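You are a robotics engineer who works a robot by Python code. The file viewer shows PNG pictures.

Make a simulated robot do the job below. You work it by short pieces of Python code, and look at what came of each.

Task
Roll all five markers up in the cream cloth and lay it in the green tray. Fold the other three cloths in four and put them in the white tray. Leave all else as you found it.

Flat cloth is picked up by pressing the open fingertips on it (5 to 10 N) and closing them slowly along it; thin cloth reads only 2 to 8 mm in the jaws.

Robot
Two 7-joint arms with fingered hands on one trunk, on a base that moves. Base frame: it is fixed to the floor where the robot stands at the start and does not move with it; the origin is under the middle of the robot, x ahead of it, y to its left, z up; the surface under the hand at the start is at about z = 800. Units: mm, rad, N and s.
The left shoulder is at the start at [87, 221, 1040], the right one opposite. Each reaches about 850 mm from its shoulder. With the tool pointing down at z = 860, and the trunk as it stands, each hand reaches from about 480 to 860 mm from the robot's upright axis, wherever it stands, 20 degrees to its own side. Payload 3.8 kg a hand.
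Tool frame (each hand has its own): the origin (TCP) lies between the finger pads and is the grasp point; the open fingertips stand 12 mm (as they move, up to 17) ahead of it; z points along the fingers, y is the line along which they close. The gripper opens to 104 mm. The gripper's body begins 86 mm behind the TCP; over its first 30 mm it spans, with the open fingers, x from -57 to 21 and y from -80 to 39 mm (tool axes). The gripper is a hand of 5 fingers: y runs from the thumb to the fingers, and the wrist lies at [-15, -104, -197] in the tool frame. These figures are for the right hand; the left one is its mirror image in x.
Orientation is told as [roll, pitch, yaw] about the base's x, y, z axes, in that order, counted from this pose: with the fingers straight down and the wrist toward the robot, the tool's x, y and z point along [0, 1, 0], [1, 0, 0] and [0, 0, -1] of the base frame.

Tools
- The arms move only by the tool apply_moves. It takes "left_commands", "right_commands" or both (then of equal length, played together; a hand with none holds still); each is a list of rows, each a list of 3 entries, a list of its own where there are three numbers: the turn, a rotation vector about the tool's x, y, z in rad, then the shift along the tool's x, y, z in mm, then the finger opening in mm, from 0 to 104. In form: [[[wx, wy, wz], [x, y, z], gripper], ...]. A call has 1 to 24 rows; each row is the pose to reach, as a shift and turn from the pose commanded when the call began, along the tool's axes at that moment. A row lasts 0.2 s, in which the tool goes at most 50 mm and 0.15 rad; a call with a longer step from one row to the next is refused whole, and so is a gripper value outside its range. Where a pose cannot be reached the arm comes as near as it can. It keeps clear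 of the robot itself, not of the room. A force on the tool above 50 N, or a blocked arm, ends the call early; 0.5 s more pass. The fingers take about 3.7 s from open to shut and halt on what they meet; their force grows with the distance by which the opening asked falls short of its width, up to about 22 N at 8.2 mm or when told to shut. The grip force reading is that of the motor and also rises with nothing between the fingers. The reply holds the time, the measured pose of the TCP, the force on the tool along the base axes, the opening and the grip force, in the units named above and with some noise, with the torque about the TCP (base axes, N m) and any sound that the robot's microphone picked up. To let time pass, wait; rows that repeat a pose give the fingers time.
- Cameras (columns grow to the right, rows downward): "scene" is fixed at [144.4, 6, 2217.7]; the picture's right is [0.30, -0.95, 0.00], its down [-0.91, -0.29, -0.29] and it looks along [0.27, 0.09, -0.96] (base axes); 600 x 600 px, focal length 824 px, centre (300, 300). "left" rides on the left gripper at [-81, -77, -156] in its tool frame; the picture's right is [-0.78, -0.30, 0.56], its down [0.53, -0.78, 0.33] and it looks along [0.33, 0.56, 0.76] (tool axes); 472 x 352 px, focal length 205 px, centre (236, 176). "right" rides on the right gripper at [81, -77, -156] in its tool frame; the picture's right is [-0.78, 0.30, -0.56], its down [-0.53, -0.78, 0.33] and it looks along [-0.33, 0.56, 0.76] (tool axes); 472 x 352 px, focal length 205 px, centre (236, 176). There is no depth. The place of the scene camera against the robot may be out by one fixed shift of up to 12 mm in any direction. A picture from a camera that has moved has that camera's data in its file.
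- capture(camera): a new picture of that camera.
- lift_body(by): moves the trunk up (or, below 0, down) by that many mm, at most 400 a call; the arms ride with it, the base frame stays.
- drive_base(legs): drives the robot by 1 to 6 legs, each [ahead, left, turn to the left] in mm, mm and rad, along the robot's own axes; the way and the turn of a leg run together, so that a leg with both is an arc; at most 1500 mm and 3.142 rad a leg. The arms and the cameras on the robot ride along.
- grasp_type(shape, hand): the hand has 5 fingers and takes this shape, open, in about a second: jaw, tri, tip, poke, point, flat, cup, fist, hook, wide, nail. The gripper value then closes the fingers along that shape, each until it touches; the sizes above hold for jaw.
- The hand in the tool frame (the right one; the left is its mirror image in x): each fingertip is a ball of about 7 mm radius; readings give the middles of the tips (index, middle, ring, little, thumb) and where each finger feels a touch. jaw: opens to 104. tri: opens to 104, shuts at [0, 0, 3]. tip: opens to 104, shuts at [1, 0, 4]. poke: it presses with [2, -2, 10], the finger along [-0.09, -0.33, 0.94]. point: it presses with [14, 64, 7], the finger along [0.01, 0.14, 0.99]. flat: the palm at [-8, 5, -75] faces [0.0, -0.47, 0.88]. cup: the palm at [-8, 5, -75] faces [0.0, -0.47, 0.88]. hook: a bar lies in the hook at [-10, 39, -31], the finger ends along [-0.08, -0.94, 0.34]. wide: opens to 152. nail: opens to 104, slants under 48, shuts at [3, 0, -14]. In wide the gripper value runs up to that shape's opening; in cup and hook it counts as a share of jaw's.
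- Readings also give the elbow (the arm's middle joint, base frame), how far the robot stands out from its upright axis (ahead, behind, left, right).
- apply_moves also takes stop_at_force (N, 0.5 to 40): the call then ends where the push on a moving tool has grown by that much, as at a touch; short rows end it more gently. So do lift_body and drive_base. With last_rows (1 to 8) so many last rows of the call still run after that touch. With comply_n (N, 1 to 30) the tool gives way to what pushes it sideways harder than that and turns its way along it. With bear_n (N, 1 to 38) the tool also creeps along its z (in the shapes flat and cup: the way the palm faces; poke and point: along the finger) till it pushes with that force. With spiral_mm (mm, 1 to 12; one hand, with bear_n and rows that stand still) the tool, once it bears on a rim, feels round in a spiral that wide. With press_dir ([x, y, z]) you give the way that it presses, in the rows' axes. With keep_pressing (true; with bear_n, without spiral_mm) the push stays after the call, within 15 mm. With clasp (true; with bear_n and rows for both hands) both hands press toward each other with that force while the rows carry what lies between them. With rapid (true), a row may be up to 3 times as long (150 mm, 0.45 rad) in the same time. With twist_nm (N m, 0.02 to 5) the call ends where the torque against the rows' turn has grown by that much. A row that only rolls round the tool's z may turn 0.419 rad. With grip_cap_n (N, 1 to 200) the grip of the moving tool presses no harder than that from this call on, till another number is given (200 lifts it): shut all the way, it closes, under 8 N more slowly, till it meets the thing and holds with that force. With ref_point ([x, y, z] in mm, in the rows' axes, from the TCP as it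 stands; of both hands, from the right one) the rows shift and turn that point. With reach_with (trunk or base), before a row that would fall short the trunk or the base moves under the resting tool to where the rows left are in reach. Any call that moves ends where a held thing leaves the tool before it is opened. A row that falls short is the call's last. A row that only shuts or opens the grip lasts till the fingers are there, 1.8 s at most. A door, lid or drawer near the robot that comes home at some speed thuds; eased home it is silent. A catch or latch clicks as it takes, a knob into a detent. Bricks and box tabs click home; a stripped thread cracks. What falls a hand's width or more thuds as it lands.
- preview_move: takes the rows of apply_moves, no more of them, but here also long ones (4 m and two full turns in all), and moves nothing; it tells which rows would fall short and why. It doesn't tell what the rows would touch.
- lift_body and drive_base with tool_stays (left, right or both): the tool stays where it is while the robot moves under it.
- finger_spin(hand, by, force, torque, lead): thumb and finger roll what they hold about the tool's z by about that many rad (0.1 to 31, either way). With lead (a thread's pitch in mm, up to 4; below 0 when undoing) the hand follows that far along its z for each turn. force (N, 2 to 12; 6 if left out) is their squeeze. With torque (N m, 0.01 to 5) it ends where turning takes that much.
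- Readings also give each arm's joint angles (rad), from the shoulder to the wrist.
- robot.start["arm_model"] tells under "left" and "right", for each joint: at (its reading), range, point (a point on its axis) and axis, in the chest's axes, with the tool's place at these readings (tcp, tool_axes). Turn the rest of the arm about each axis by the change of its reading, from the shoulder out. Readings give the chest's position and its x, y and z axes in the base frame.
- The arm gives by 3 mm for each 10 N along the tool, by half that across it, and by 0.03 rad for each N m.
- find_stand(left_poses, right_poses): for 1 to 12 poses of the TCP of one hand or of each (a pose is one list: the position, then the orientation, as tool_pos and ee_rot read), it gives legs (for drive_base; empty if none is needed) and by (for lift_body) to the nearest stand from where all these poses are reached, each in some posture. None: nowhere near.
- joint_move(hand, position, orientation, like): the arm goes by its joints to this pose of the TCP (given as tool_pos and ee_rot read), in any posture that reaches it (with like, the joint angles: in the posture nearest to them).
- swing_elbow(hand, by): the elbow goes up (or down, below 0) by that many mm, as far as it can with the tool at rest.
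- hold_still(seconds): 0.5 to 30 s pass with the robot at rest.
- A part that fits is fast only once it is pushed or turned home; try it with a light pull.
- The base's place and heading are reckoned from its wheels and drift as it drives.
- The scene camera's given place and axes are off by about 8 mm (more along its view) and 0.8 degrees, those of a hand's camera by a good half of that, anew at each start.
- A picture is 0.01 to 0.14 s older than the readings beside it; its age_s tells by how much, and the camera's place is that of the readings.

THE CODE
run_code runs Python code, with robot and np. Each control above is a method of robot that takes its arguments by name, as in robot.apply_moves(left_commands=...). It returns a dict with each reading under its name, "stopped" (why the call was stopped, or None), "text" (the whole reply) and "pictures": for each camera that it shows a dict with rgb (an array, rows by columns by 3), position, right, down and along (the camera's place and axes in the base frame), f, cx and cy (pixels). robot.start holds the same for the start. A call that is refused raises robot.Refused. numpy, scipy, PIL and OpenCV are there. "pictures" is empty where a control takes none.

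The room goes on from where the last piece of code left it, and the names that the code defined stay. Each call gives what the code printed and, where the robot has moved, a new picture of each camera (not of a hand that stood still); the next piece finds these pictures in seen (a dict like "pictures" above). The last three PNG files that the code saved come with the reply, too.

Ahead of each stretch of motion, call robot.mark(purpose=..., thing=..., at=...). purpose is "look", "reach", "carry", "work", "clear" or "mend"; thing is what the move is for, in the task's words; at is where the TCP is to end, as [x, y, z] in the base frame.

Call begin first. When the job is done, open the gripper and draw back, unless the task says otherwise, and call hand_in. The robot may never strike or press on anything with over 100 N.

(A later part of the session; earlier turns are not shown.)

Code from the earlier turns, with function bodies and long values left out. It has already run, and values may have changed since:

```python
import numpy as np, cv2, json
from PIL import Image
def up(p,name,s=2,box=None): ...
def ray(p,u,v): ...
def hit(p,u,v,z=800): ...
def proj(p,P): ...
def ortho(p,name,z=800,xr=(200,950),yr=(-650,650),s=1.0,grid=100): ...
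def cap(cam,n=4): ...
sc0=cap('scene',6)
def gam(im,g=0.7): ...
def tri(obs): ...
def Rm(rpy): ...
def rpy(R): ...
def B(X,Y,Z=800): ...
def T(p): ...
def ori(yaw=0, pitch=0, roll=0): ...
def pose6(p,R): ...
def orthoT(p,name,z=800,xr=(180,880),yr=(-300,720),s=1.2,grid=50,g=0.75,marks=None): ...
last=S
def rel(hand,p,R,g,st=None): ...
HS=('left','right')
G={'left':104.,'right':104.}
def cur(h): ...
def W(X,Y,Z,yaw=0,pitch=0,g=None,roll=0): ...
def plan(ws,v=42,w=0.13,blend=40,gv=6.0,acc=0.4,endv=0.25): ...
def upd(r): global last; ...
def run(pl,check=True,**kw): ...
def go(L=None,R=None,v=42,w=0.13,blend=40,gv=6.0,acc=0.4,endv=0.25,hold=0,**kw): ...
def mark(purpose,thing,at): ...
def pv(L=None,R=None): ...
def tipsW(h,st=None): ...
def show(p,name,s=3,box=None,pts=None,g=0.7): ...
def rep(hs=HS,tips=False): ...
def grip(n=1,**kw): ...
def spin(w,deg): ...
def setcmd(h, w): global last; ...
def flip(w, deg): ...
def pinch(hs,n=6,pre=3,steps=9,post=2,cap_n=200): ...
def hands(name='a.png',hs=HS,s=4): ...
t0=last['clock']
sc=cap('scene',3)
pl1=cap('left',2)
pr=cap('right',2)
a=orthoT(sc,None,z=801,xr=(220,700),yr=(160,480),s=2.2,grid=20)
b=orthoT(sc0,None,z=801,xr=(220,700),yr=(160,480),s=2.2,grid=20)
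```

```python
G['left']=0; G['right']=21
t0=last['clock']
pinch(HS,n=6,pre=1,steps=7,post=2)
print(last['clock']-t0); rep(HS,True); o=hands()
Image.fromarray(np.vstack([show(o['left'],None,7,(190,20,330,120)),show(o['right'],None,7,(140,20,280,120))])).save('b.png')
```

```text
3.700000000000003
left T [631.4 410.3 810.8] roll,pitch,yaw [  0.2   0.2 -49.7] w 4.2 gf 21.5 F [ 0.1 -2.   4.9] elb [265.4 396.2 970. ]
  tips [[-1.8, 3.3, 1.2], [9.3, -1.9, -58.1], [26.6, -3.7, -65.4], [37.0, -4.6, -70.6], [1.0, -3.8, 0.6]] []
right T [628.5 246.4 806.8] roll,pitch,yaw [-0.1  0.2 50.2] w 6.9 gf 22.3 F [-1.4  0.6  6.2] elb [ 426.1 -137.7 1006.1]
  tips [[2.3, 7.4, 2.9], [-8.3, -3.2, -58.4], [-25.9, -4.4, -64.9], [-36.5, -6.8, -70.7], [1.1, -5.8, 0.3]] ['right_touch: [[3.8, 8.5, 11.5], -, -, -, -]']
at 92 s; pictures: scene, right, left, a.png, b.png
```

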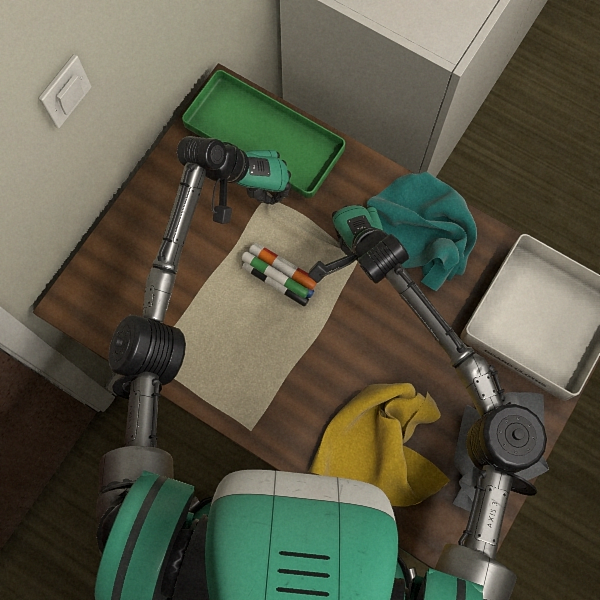

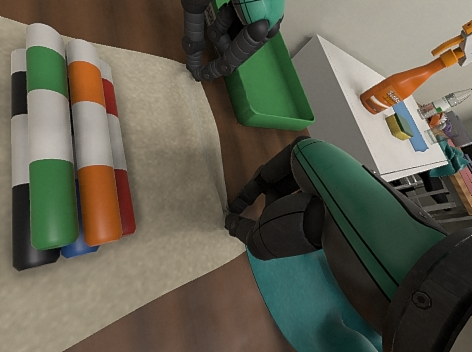

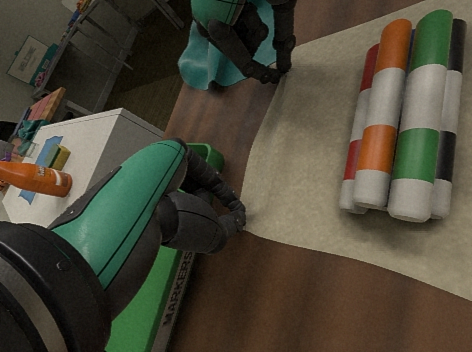

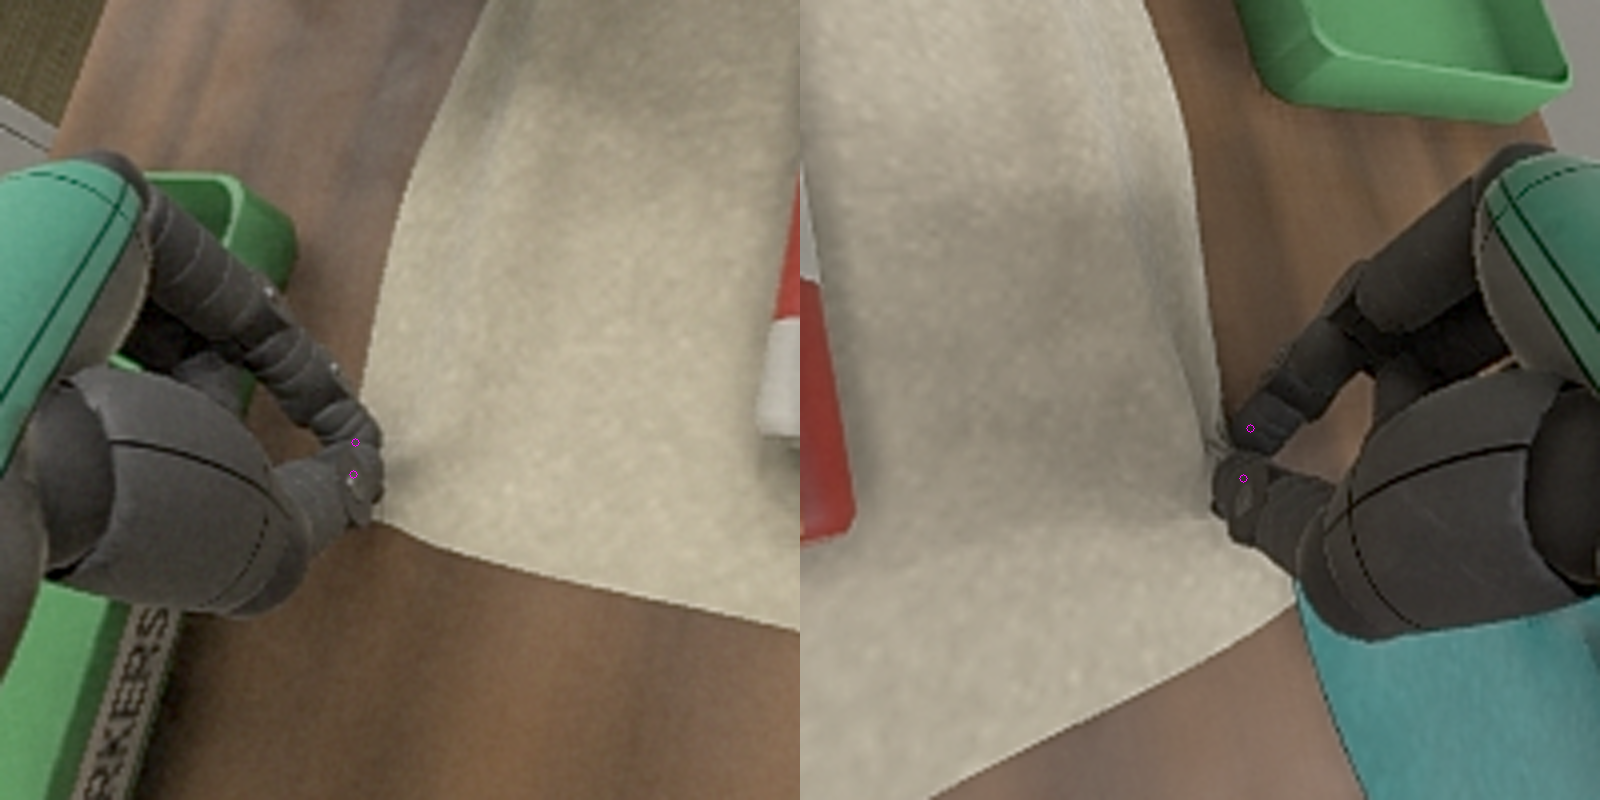

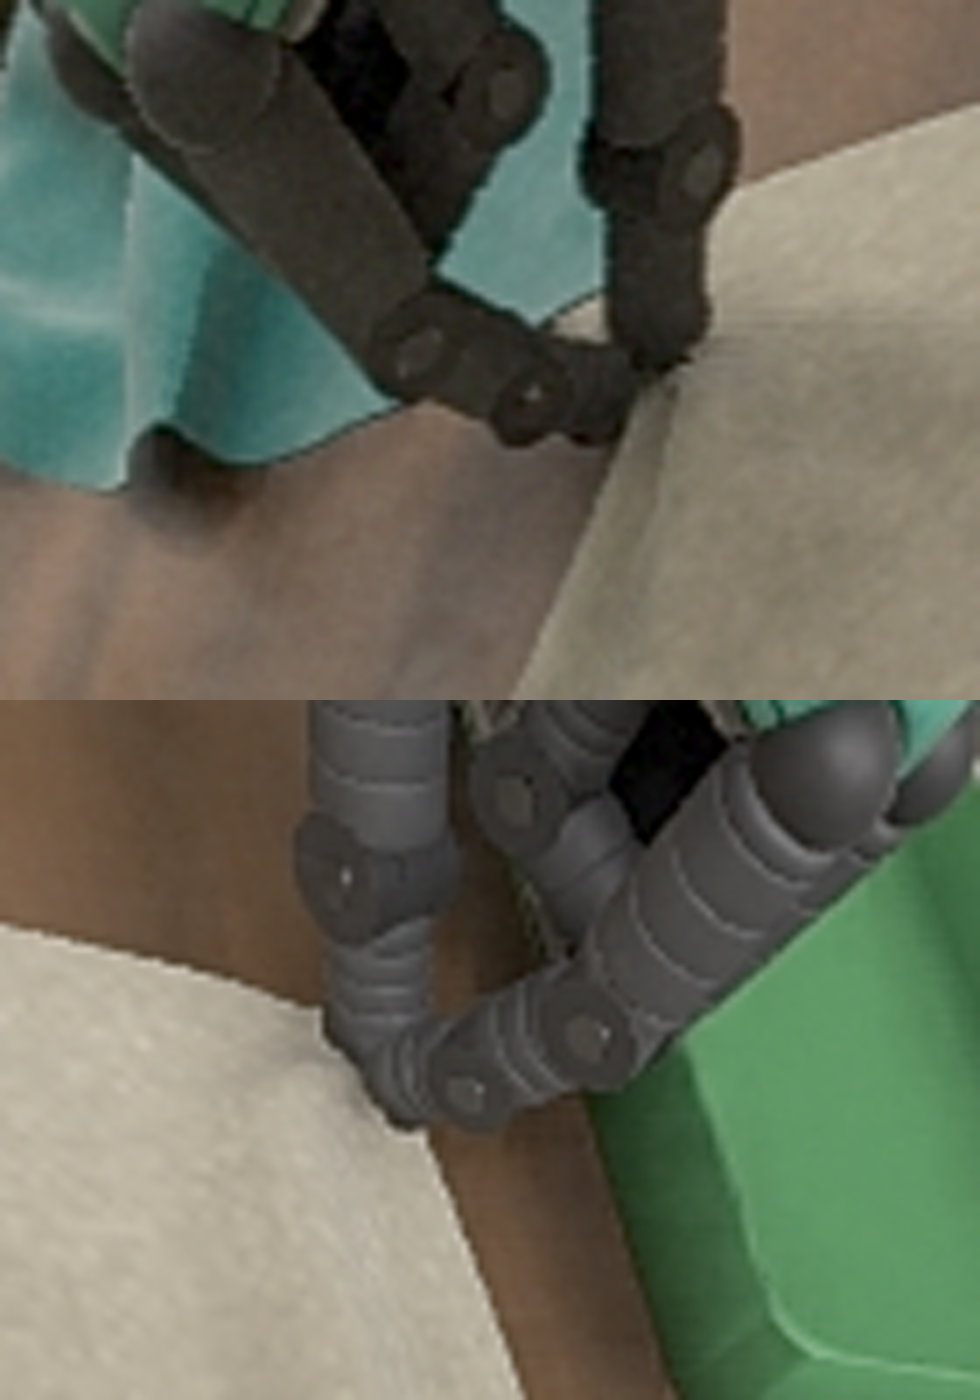

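```python
mark('work','cream cloth',B(498,411,845))
go(L=[W(622,411,838,-50)],R=[W(620,246,834,50)],v=12)
rep(HS,True); o=hands()
Image.fromarray(np.vstack([show(o['left'],None,5,(170,20,370,160)),show(o['right'],None,5,(100,20,300,160))])).save('b.png')
```

```text
left T [623.5 411.9 831. ] roll,pitch,yaw [ -0.3  -0.1 -50.1] w 0.0 gf 5.1 F [-0.3  0.2  0.1] elb [259.4 403.7 970. ]
  tips [[-1.4, 6.1, 4.2], [9.5, -5.0, -49.6], [24.6, -7.5, -57.4], [36.0, -7.5, -64.7], [0.8, -5.4, 2.3]] []
right T [622.1 245.8 826.6] roll,pitch,yaw [-0.2 -0.  50.1] w 4.8 gf 22.0 F [ 0.1 -0.2  0.1] elb [ 428.4 -142.4 1015. ]
  tips [[2.3, 7.4, 2.9], [-8.3, -3.2, -58.4], [-25.9, -4.4, -64.9], [-36.5, -6.8, -70.7], [1.4, -5.6, 2.1]] []
STOPPED stopped in row 4 (left hand): the held thing left the tool; the commanded pose is now the measured one
at 93 s; pictures: scene, right, left, a.png, b.png
```

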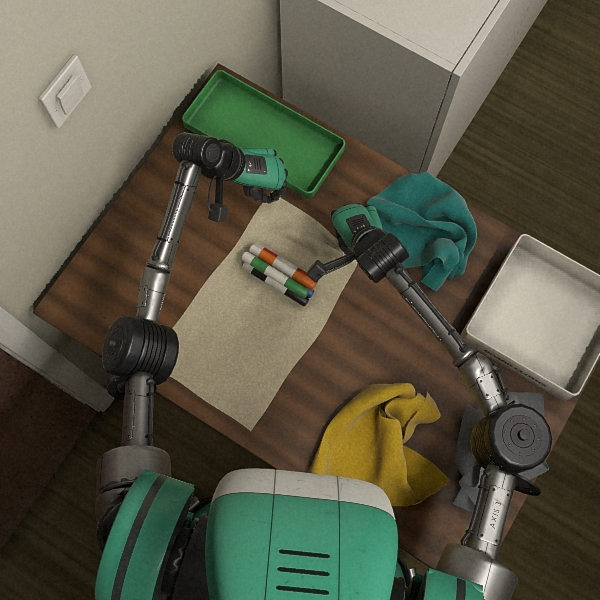

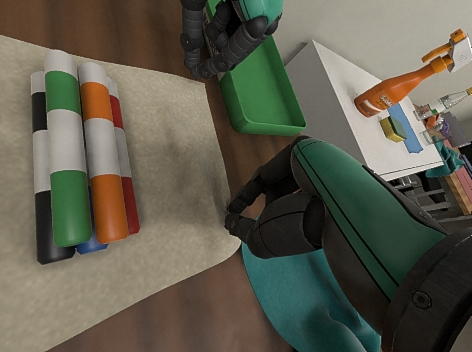

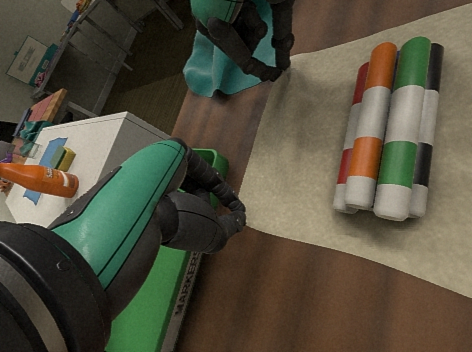

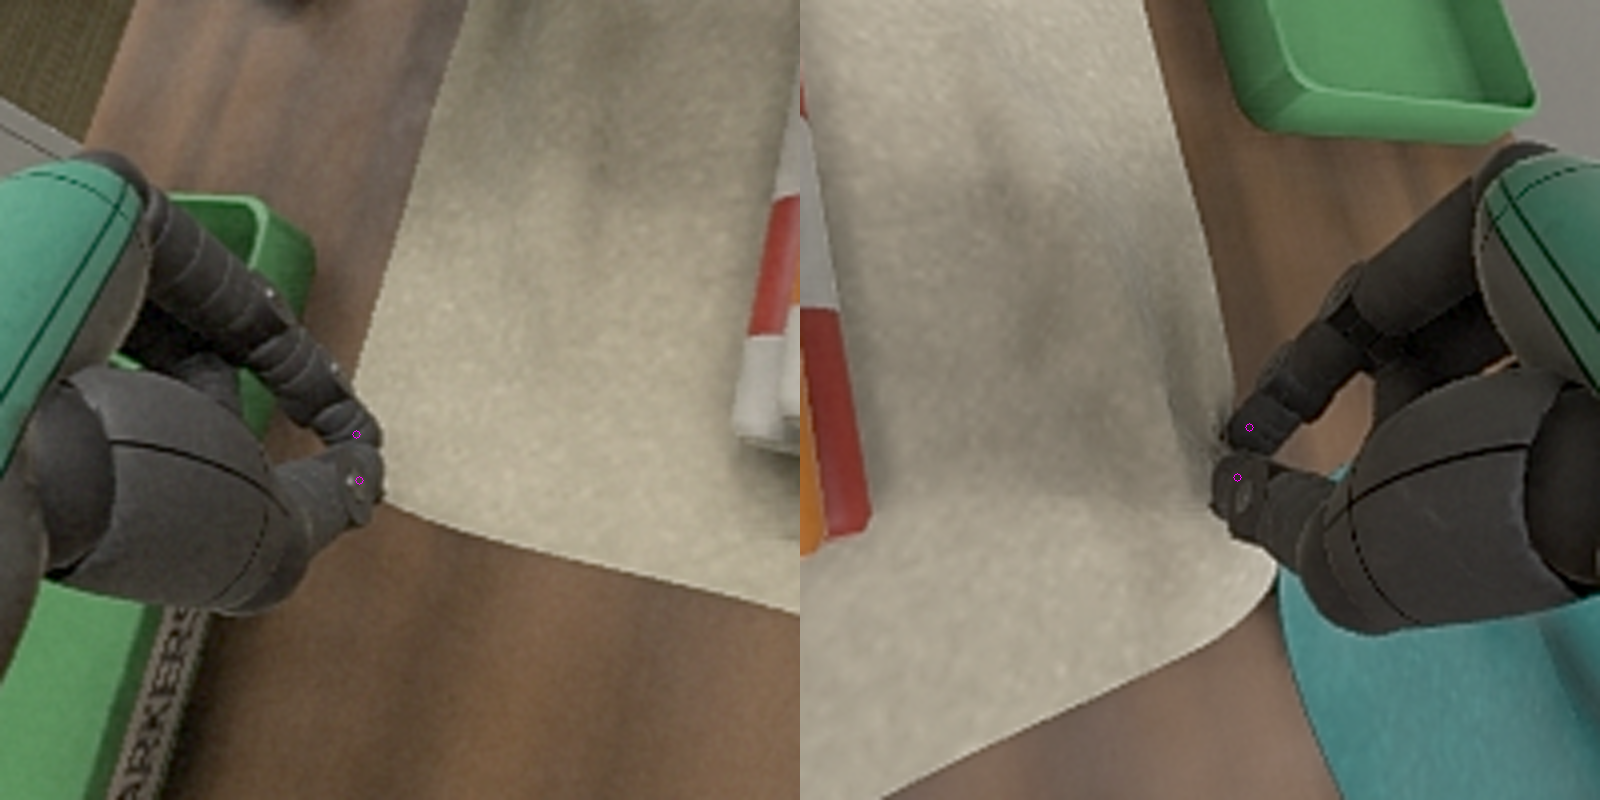

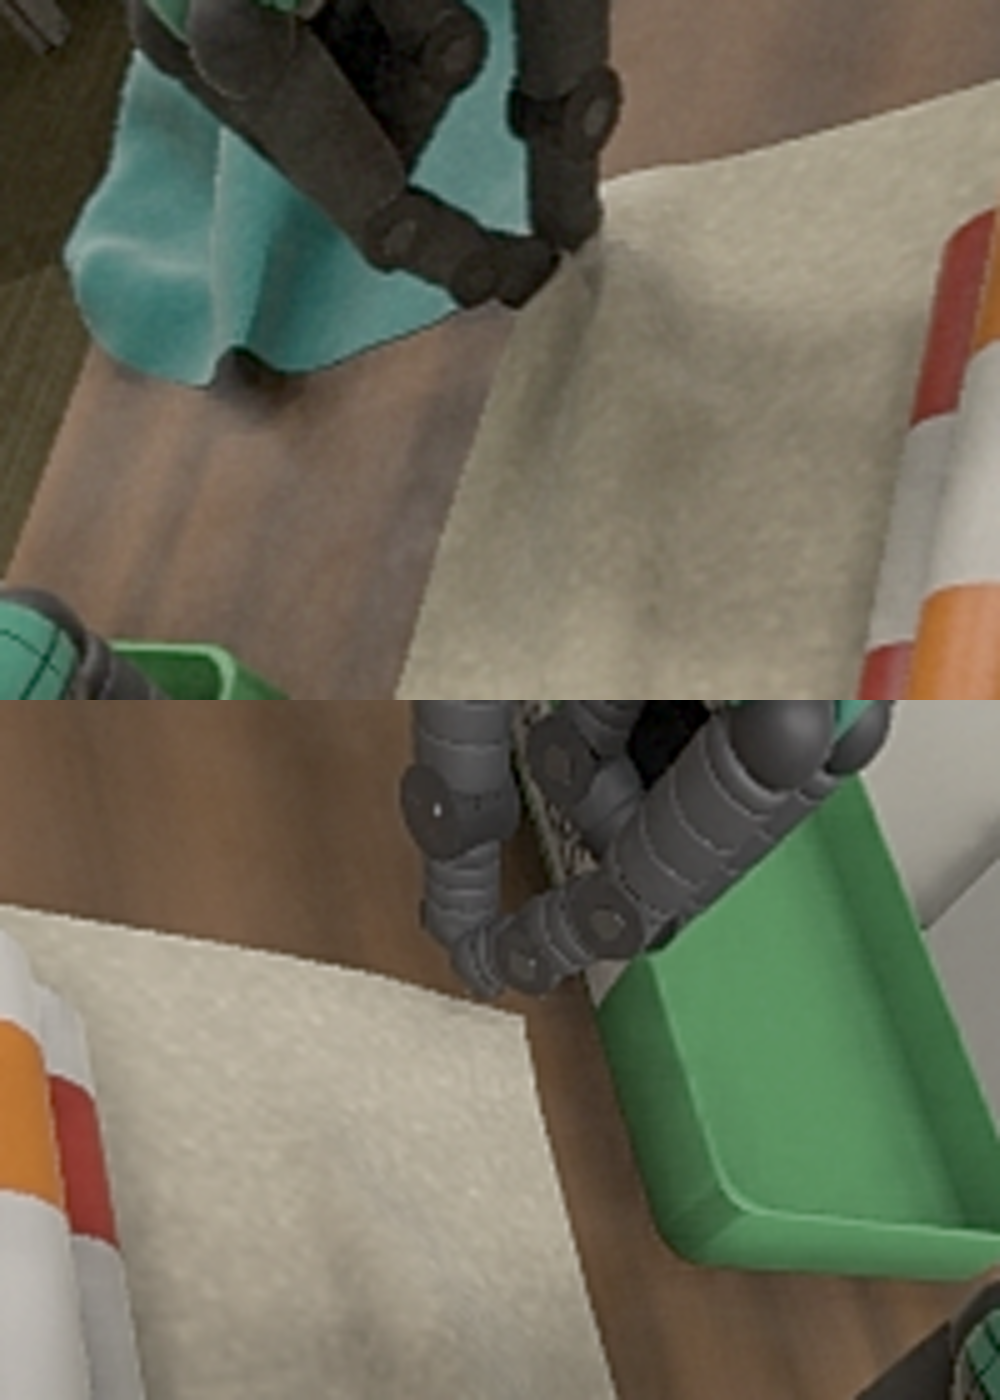

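```python
sc=cap('scene',3)
a=orthoT(sc,None,z=801,xr=(560,700),yr=(340,480),s=4,grid=20); b=orthoT(o['left'],None,z=803,xr=(560,700),yr=(340,480),s=4,grid=20); c=orthoT(o['right'],None,z=798,xr=(560,700),yr=(340,480),s=4,grid=20)
Image.fromarray(np.hstack([a,b,c])).save('o.png')
```

```text
at 93 s; pictures: o.png
```

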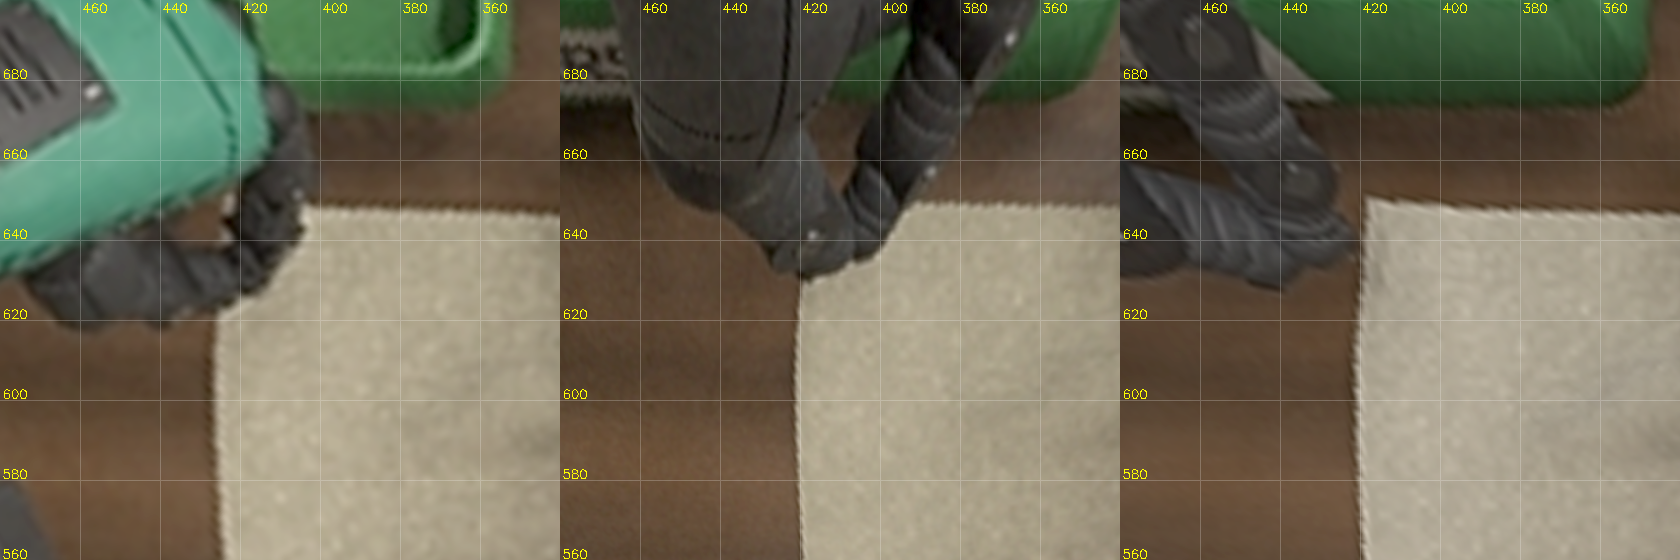

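```python
mark('mend','cream cloth',B(624,408,812))
G['left']=0
go(L=[W(624,408,826,-52,0,36),W(624,408,818,-52,0,40)],gv=6,hold=2)
rep(['left'],True)
hands('b.png',['left'])
def press(hs,n=6,rows=5):
    return upd(robot.apply_moves(**{h+'_commands':[[[0,0,0],[0,0,0],float(G[h])]]*rows for h in hs},bear_n=n))
t0=last['clock']
pinch(['left'],n=7,pre=7,steps=12,post=2)
print(last['clock']-t0); rep(HS,True); o=hands()
```

```text
left T [624.3 407.9 817.8] roll,pitch,yaw [  0.2  -0.  -51.7] w 37.8 gf 0.1 F [-0.2  0.   0.1] elb [259.8 401.  964.8]
  tips [[-0.1, 27.0, 3.5], [9.4, -4.5, -46.8], [25.0, -6.3, -54.9], [35.9, -8.8, -61.6], [-0.1, -28.2, 2.5]] []
5.700000000000003
left T [624.3 406.2 811.4] roll,pitch,yaw [  0.2   0.3 -51.9] w 6.3 gf 22.3 F [-1.6 -3.   7.3] elb [259.1 399.5 962. ]
  tips [[-1.9, 5.8, 2.8], [8.0, -2.9, -57.6], [25.1, -5.4, -65.0], [36.5, -6.0, -70.2], [0.8, -6.8, 2.1]] ['left_touch: [[-4.8, 7.6, 11.5], -, -, -, -]']
right T [621.6 245.5 827.3] roll,pitch,yaw [-0.2 -0.  50.1] w 3.9 gf 21.8 F [ 0.3  1.7 -0.4] elb [ 428.3 -142.2 1015.1]
  tips [[2.3, 7.4, 2.9], [-8.3, -3.2, -58.4], [-25.9, -4.4, -64.9], [-36.5, -6.8, -70.7], [0.8, -7.0, 1.3]] []
at 101 s; pictures: scene, left, b.png, a.png
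```

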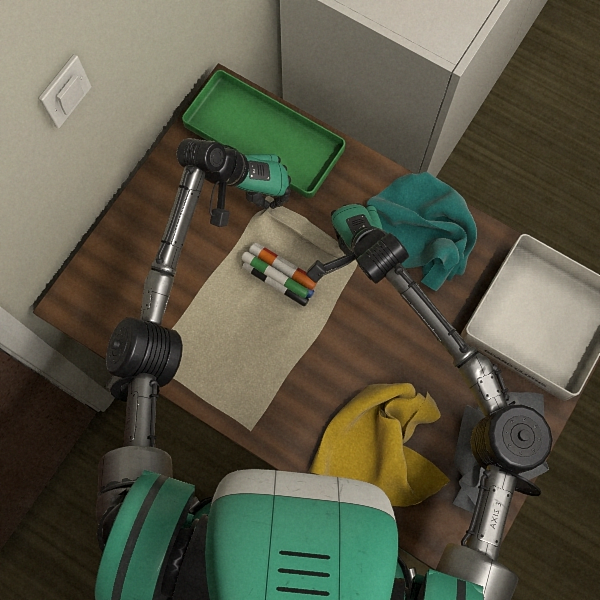

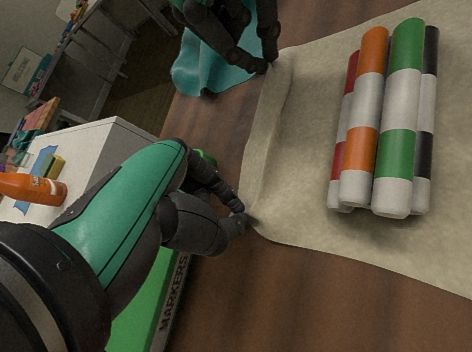

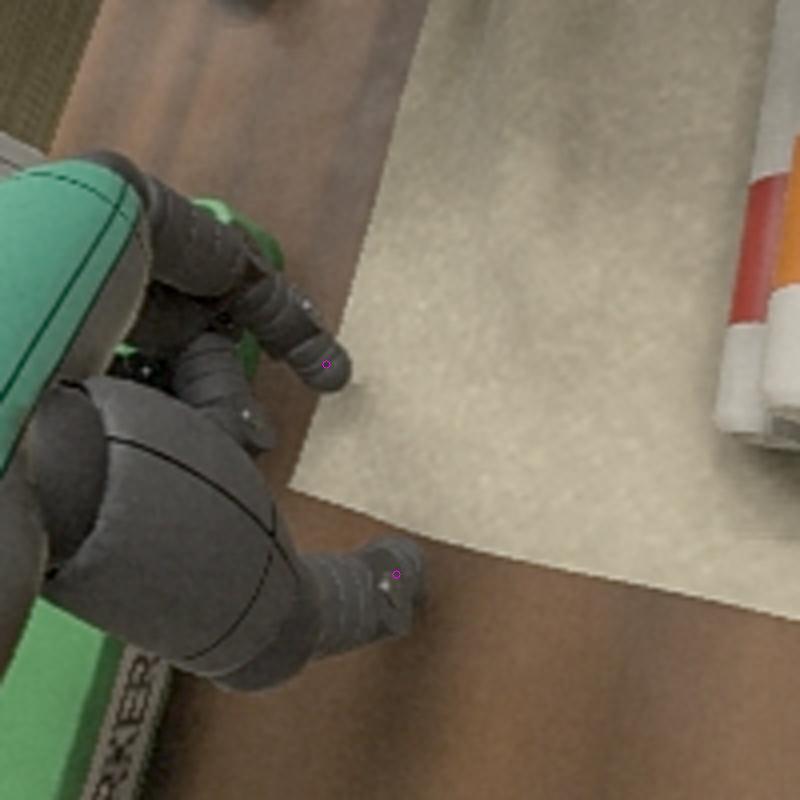

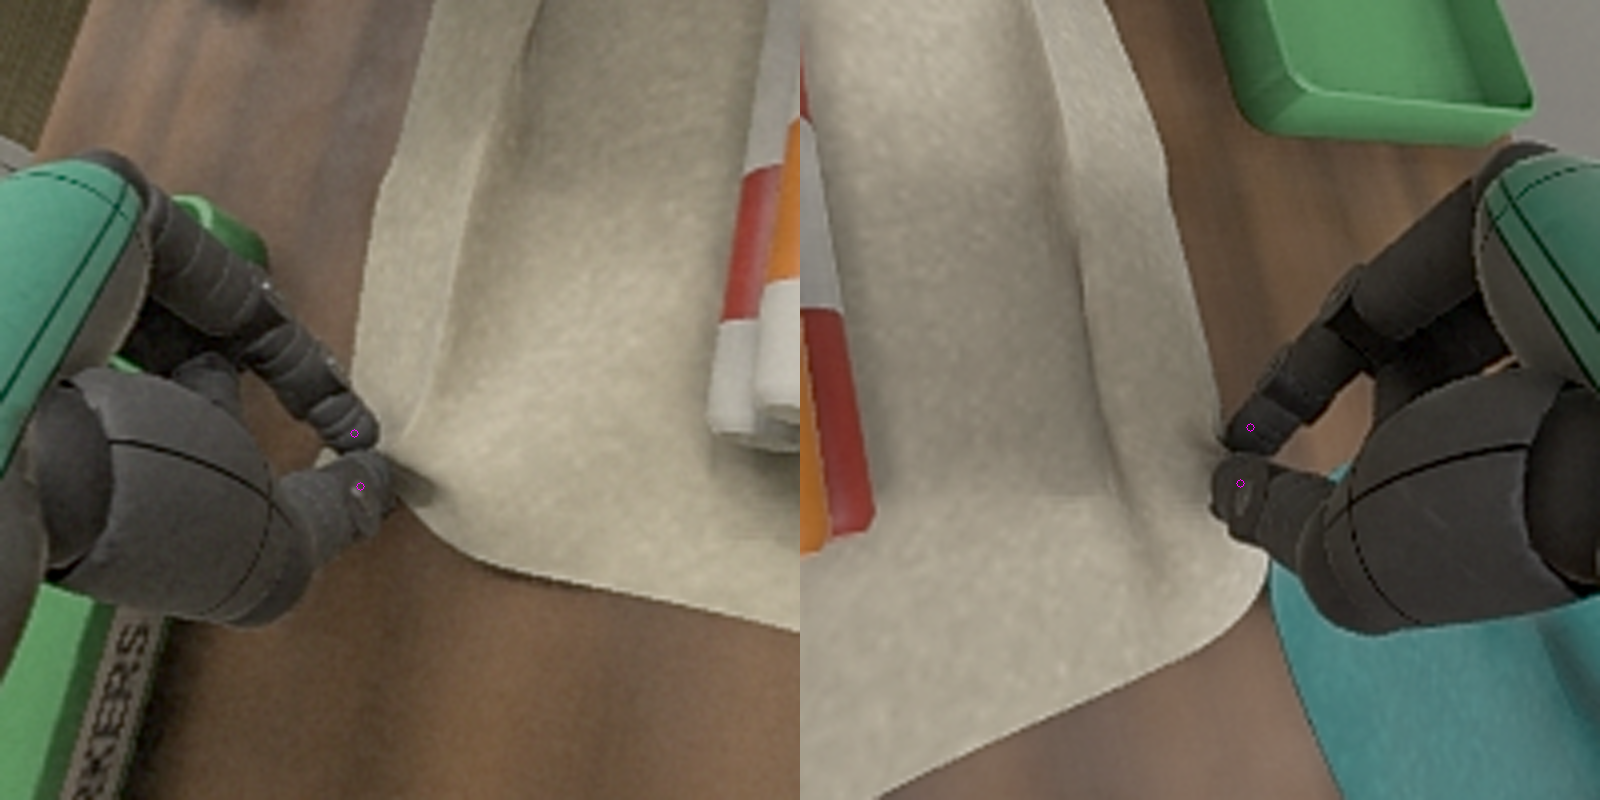

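```python
mark('work','cream cloth',B(500,400,848))
go(L=[W(615,401,838,-52),flip(W(590,400,868,-52),10),flip(W(545,400,880,-52),25)],
   R=[W(615,249,836,50),flip(W(590,250,862,50),10),flip(W(545,250,874,50),25)],v=18,w=0.09,blend=20)
rep(HS,True)
o={h:cap(h,2) for h in HS}; sc=cap('scene',2)
show(o['left'],'a.png',3); show(o['right'],'b.png',3)
orthoT(sc,'o.png',z=815,xr=(420,700),yr=(160,480),s=3,grid=20)
```

```text
left T [544.5 401.9 876.1] roll,pitch,yaw [ 19.9  14.7 -54.5] w 5.7 gf 22.5 F [ 0.  -0.1 -0.4] elb [123.8 463.9 882. ]
  tips [[-2.2, 6.6, 3.2], [8.0, -2.9, -57.6], [25.1, -5.4, -65.0], [36.5, -6.0, -70.2], [0.8, -6.8, 2.1]] []
right T [545.1 249.8 873.7] roll,pitch,yaw [-19.4  15.6  52.9] w 2.4 gf 21.7 F [1.  0.1 0.8] elb [ 432.3 -169.4 1040. ]
  tips [[2.3, 7.3, 5.2], [-8.3, -3.2, -58.4], [-25.9, -4.4, -64.9], [-36.5, -6.8, -70.7], [1.3, -6.1, 2.8]] []
at 103 s; pictures: scene, right, left, a.png, b.png, o.png
```

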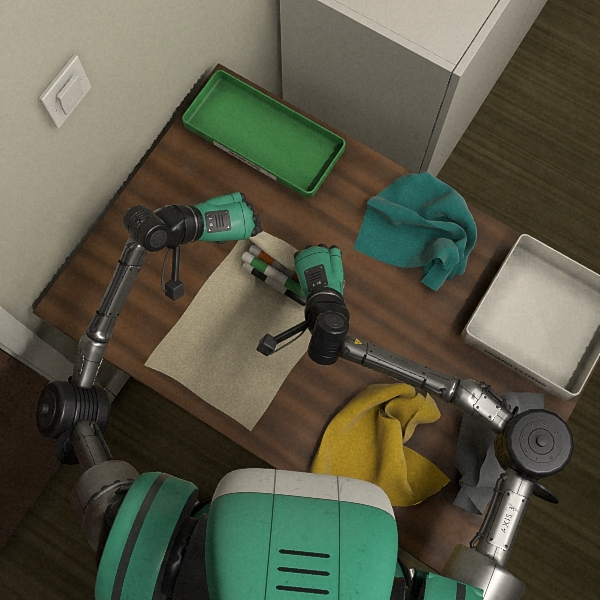

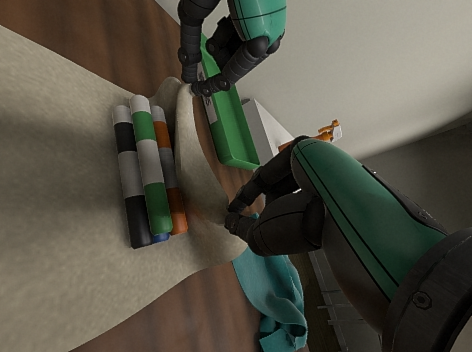

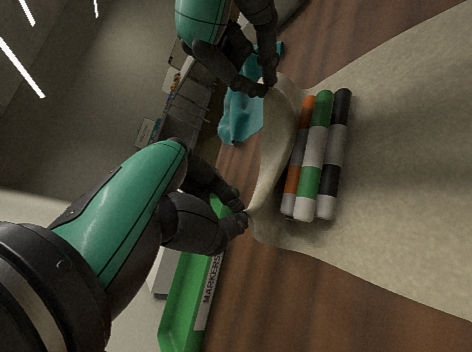

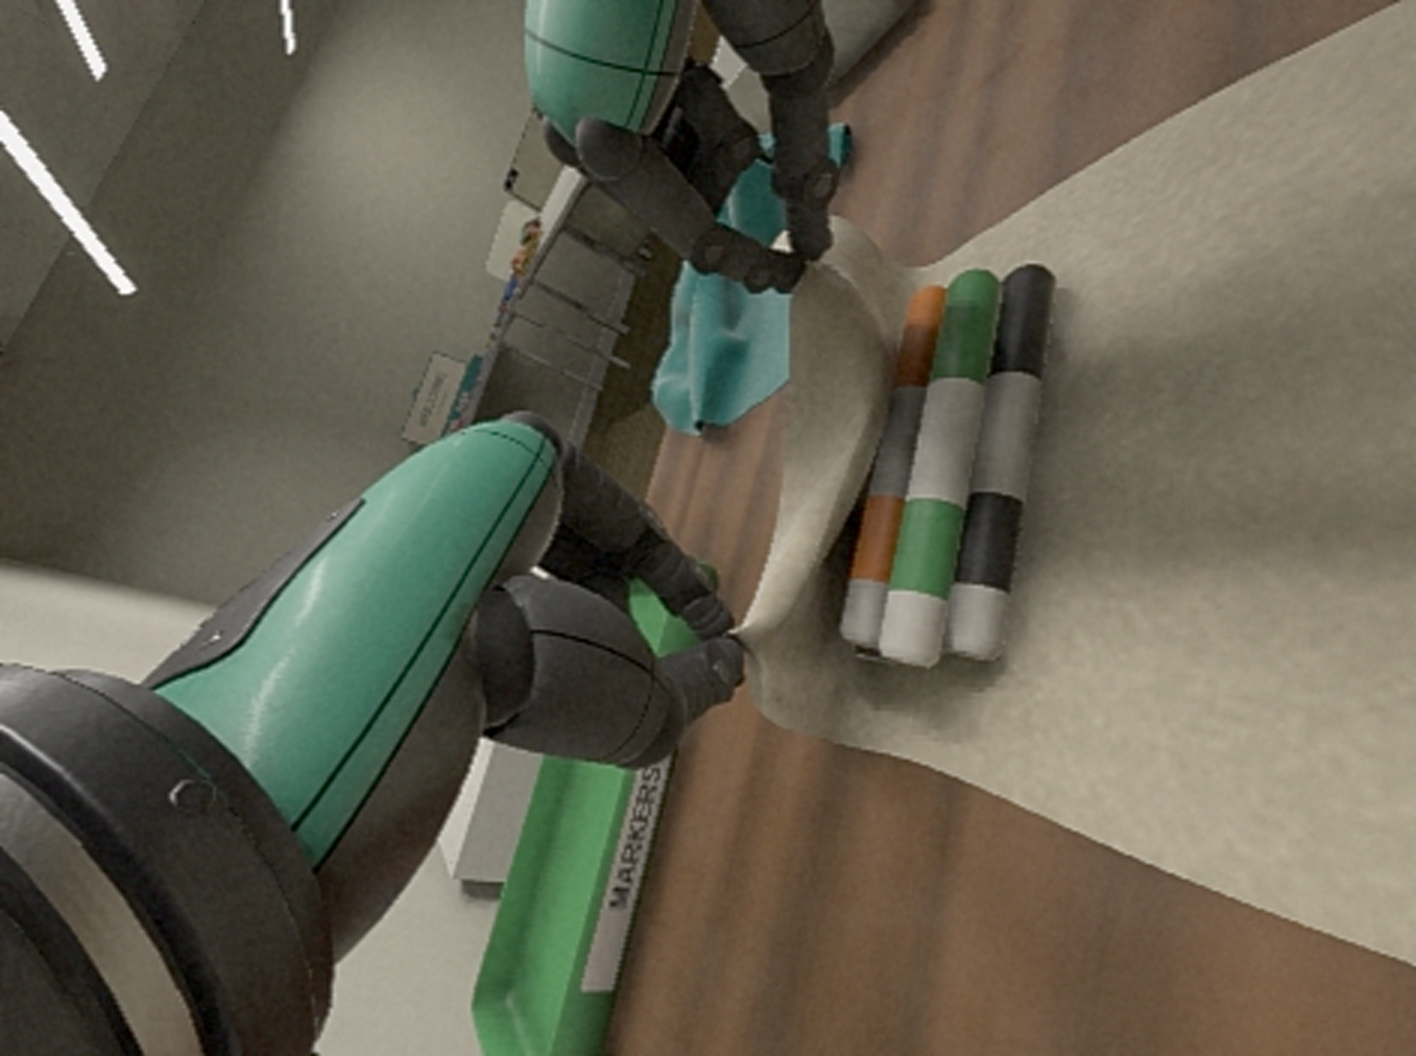

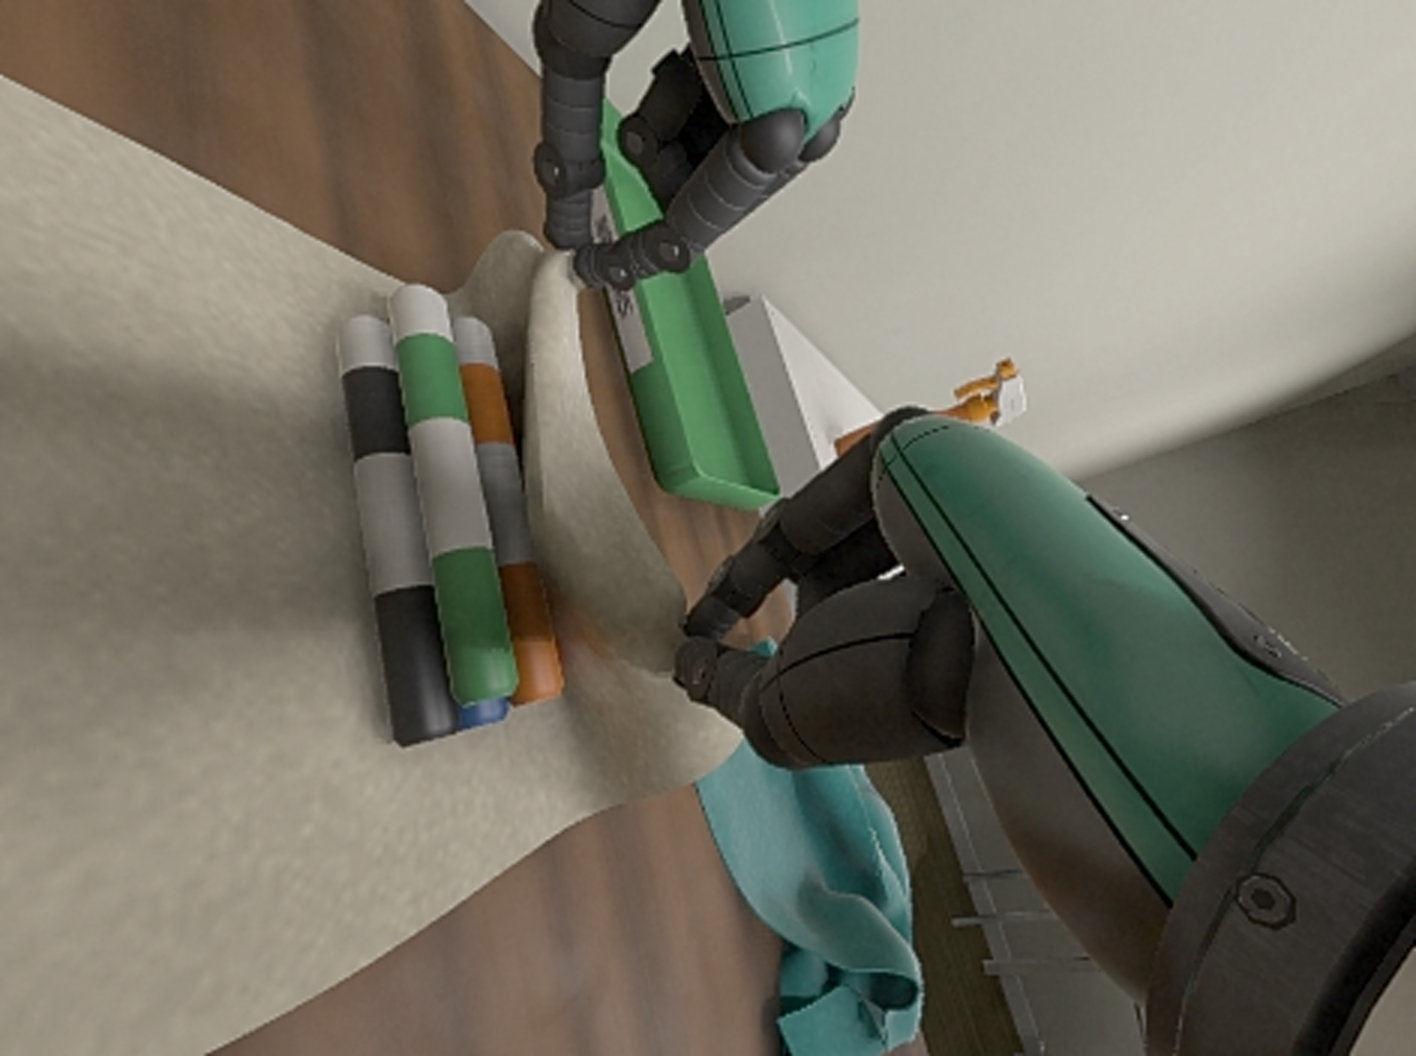

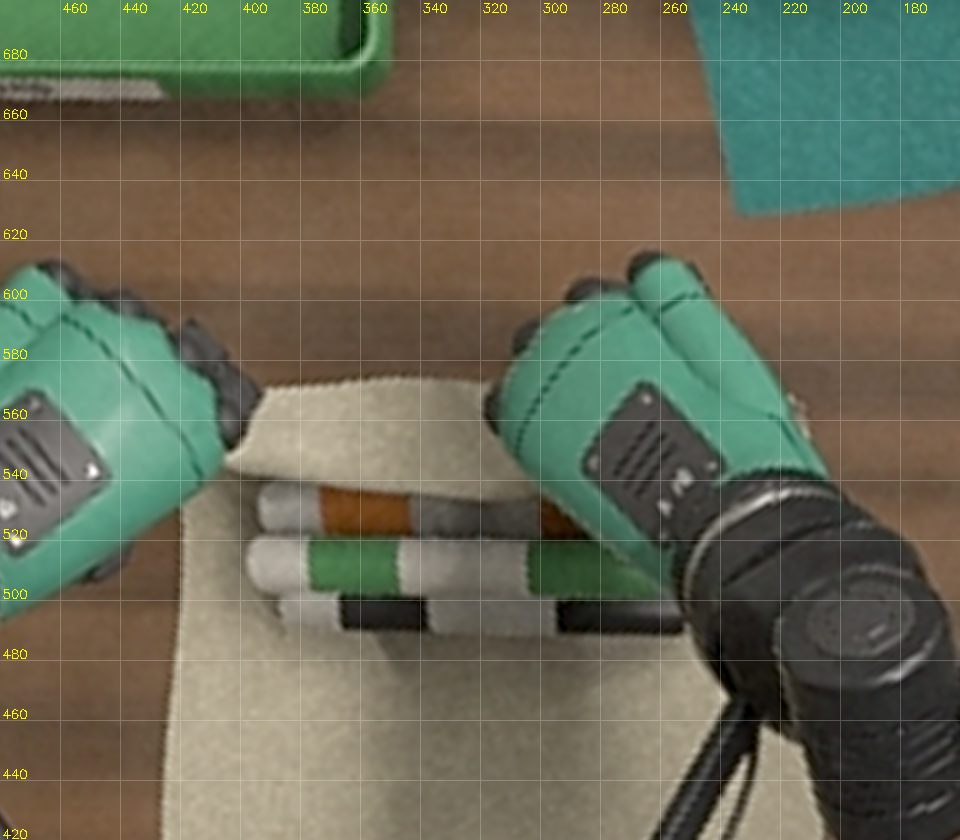

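```python
L_=[flip(W(515,403,876,-52),40),flip(W(490,404,856,-52),54)]; R_=[flip(W(515,247,871,50),40),flip(W(490,246,851,50),54)]
pv(L_,R_)
go(L=L_,R=R_,v=14,w=0.09,blend=20)
rep(HS,True)
o={h:cap(h,2) for h in HS}; sc=cap('scene',2)
show(o['left'],'a.png',3); show(o['right'],'b.png',3)
orthoT(sc,'o.png',z=815,xr=(420,700),yr=(160,480),s=3,grid=20)
```

```text
every row is in reach
left T [490.5 403.8 855. ] roll,pitch,yaw [ 47.3  30.1 -65.5] w 5.4 gf 22.3 F [ 0.2 -0.  -0.2] elb [  6.2 410.5 805.1]
  tips [[-2.2, 6.6, 3.2], [8.0, -2.9, -57.6], [25.1, -5.4, -65.0], [36.5, -6.0, -70.2], [0.8, -6.8, 2.1]] []
right T [490.2 246.6 850.4] roll,pitch,yaw [-46.7  31.3  63.7] w 2.4 gf 21.8 F [1.4 0.3 1.2] elb [ 425.9 -129.4 1021.2]
  tips [[2.0, 8.0, 4.2], [-8.3, -3.2, -58.4], [-25.9, -4.4, -64.9], [-36.5, -6.8, -70.7], [1.3, -6.1, 2.8]] []
at 105 s; pictures: scene, right, left, a.png, b.png, o.png
```

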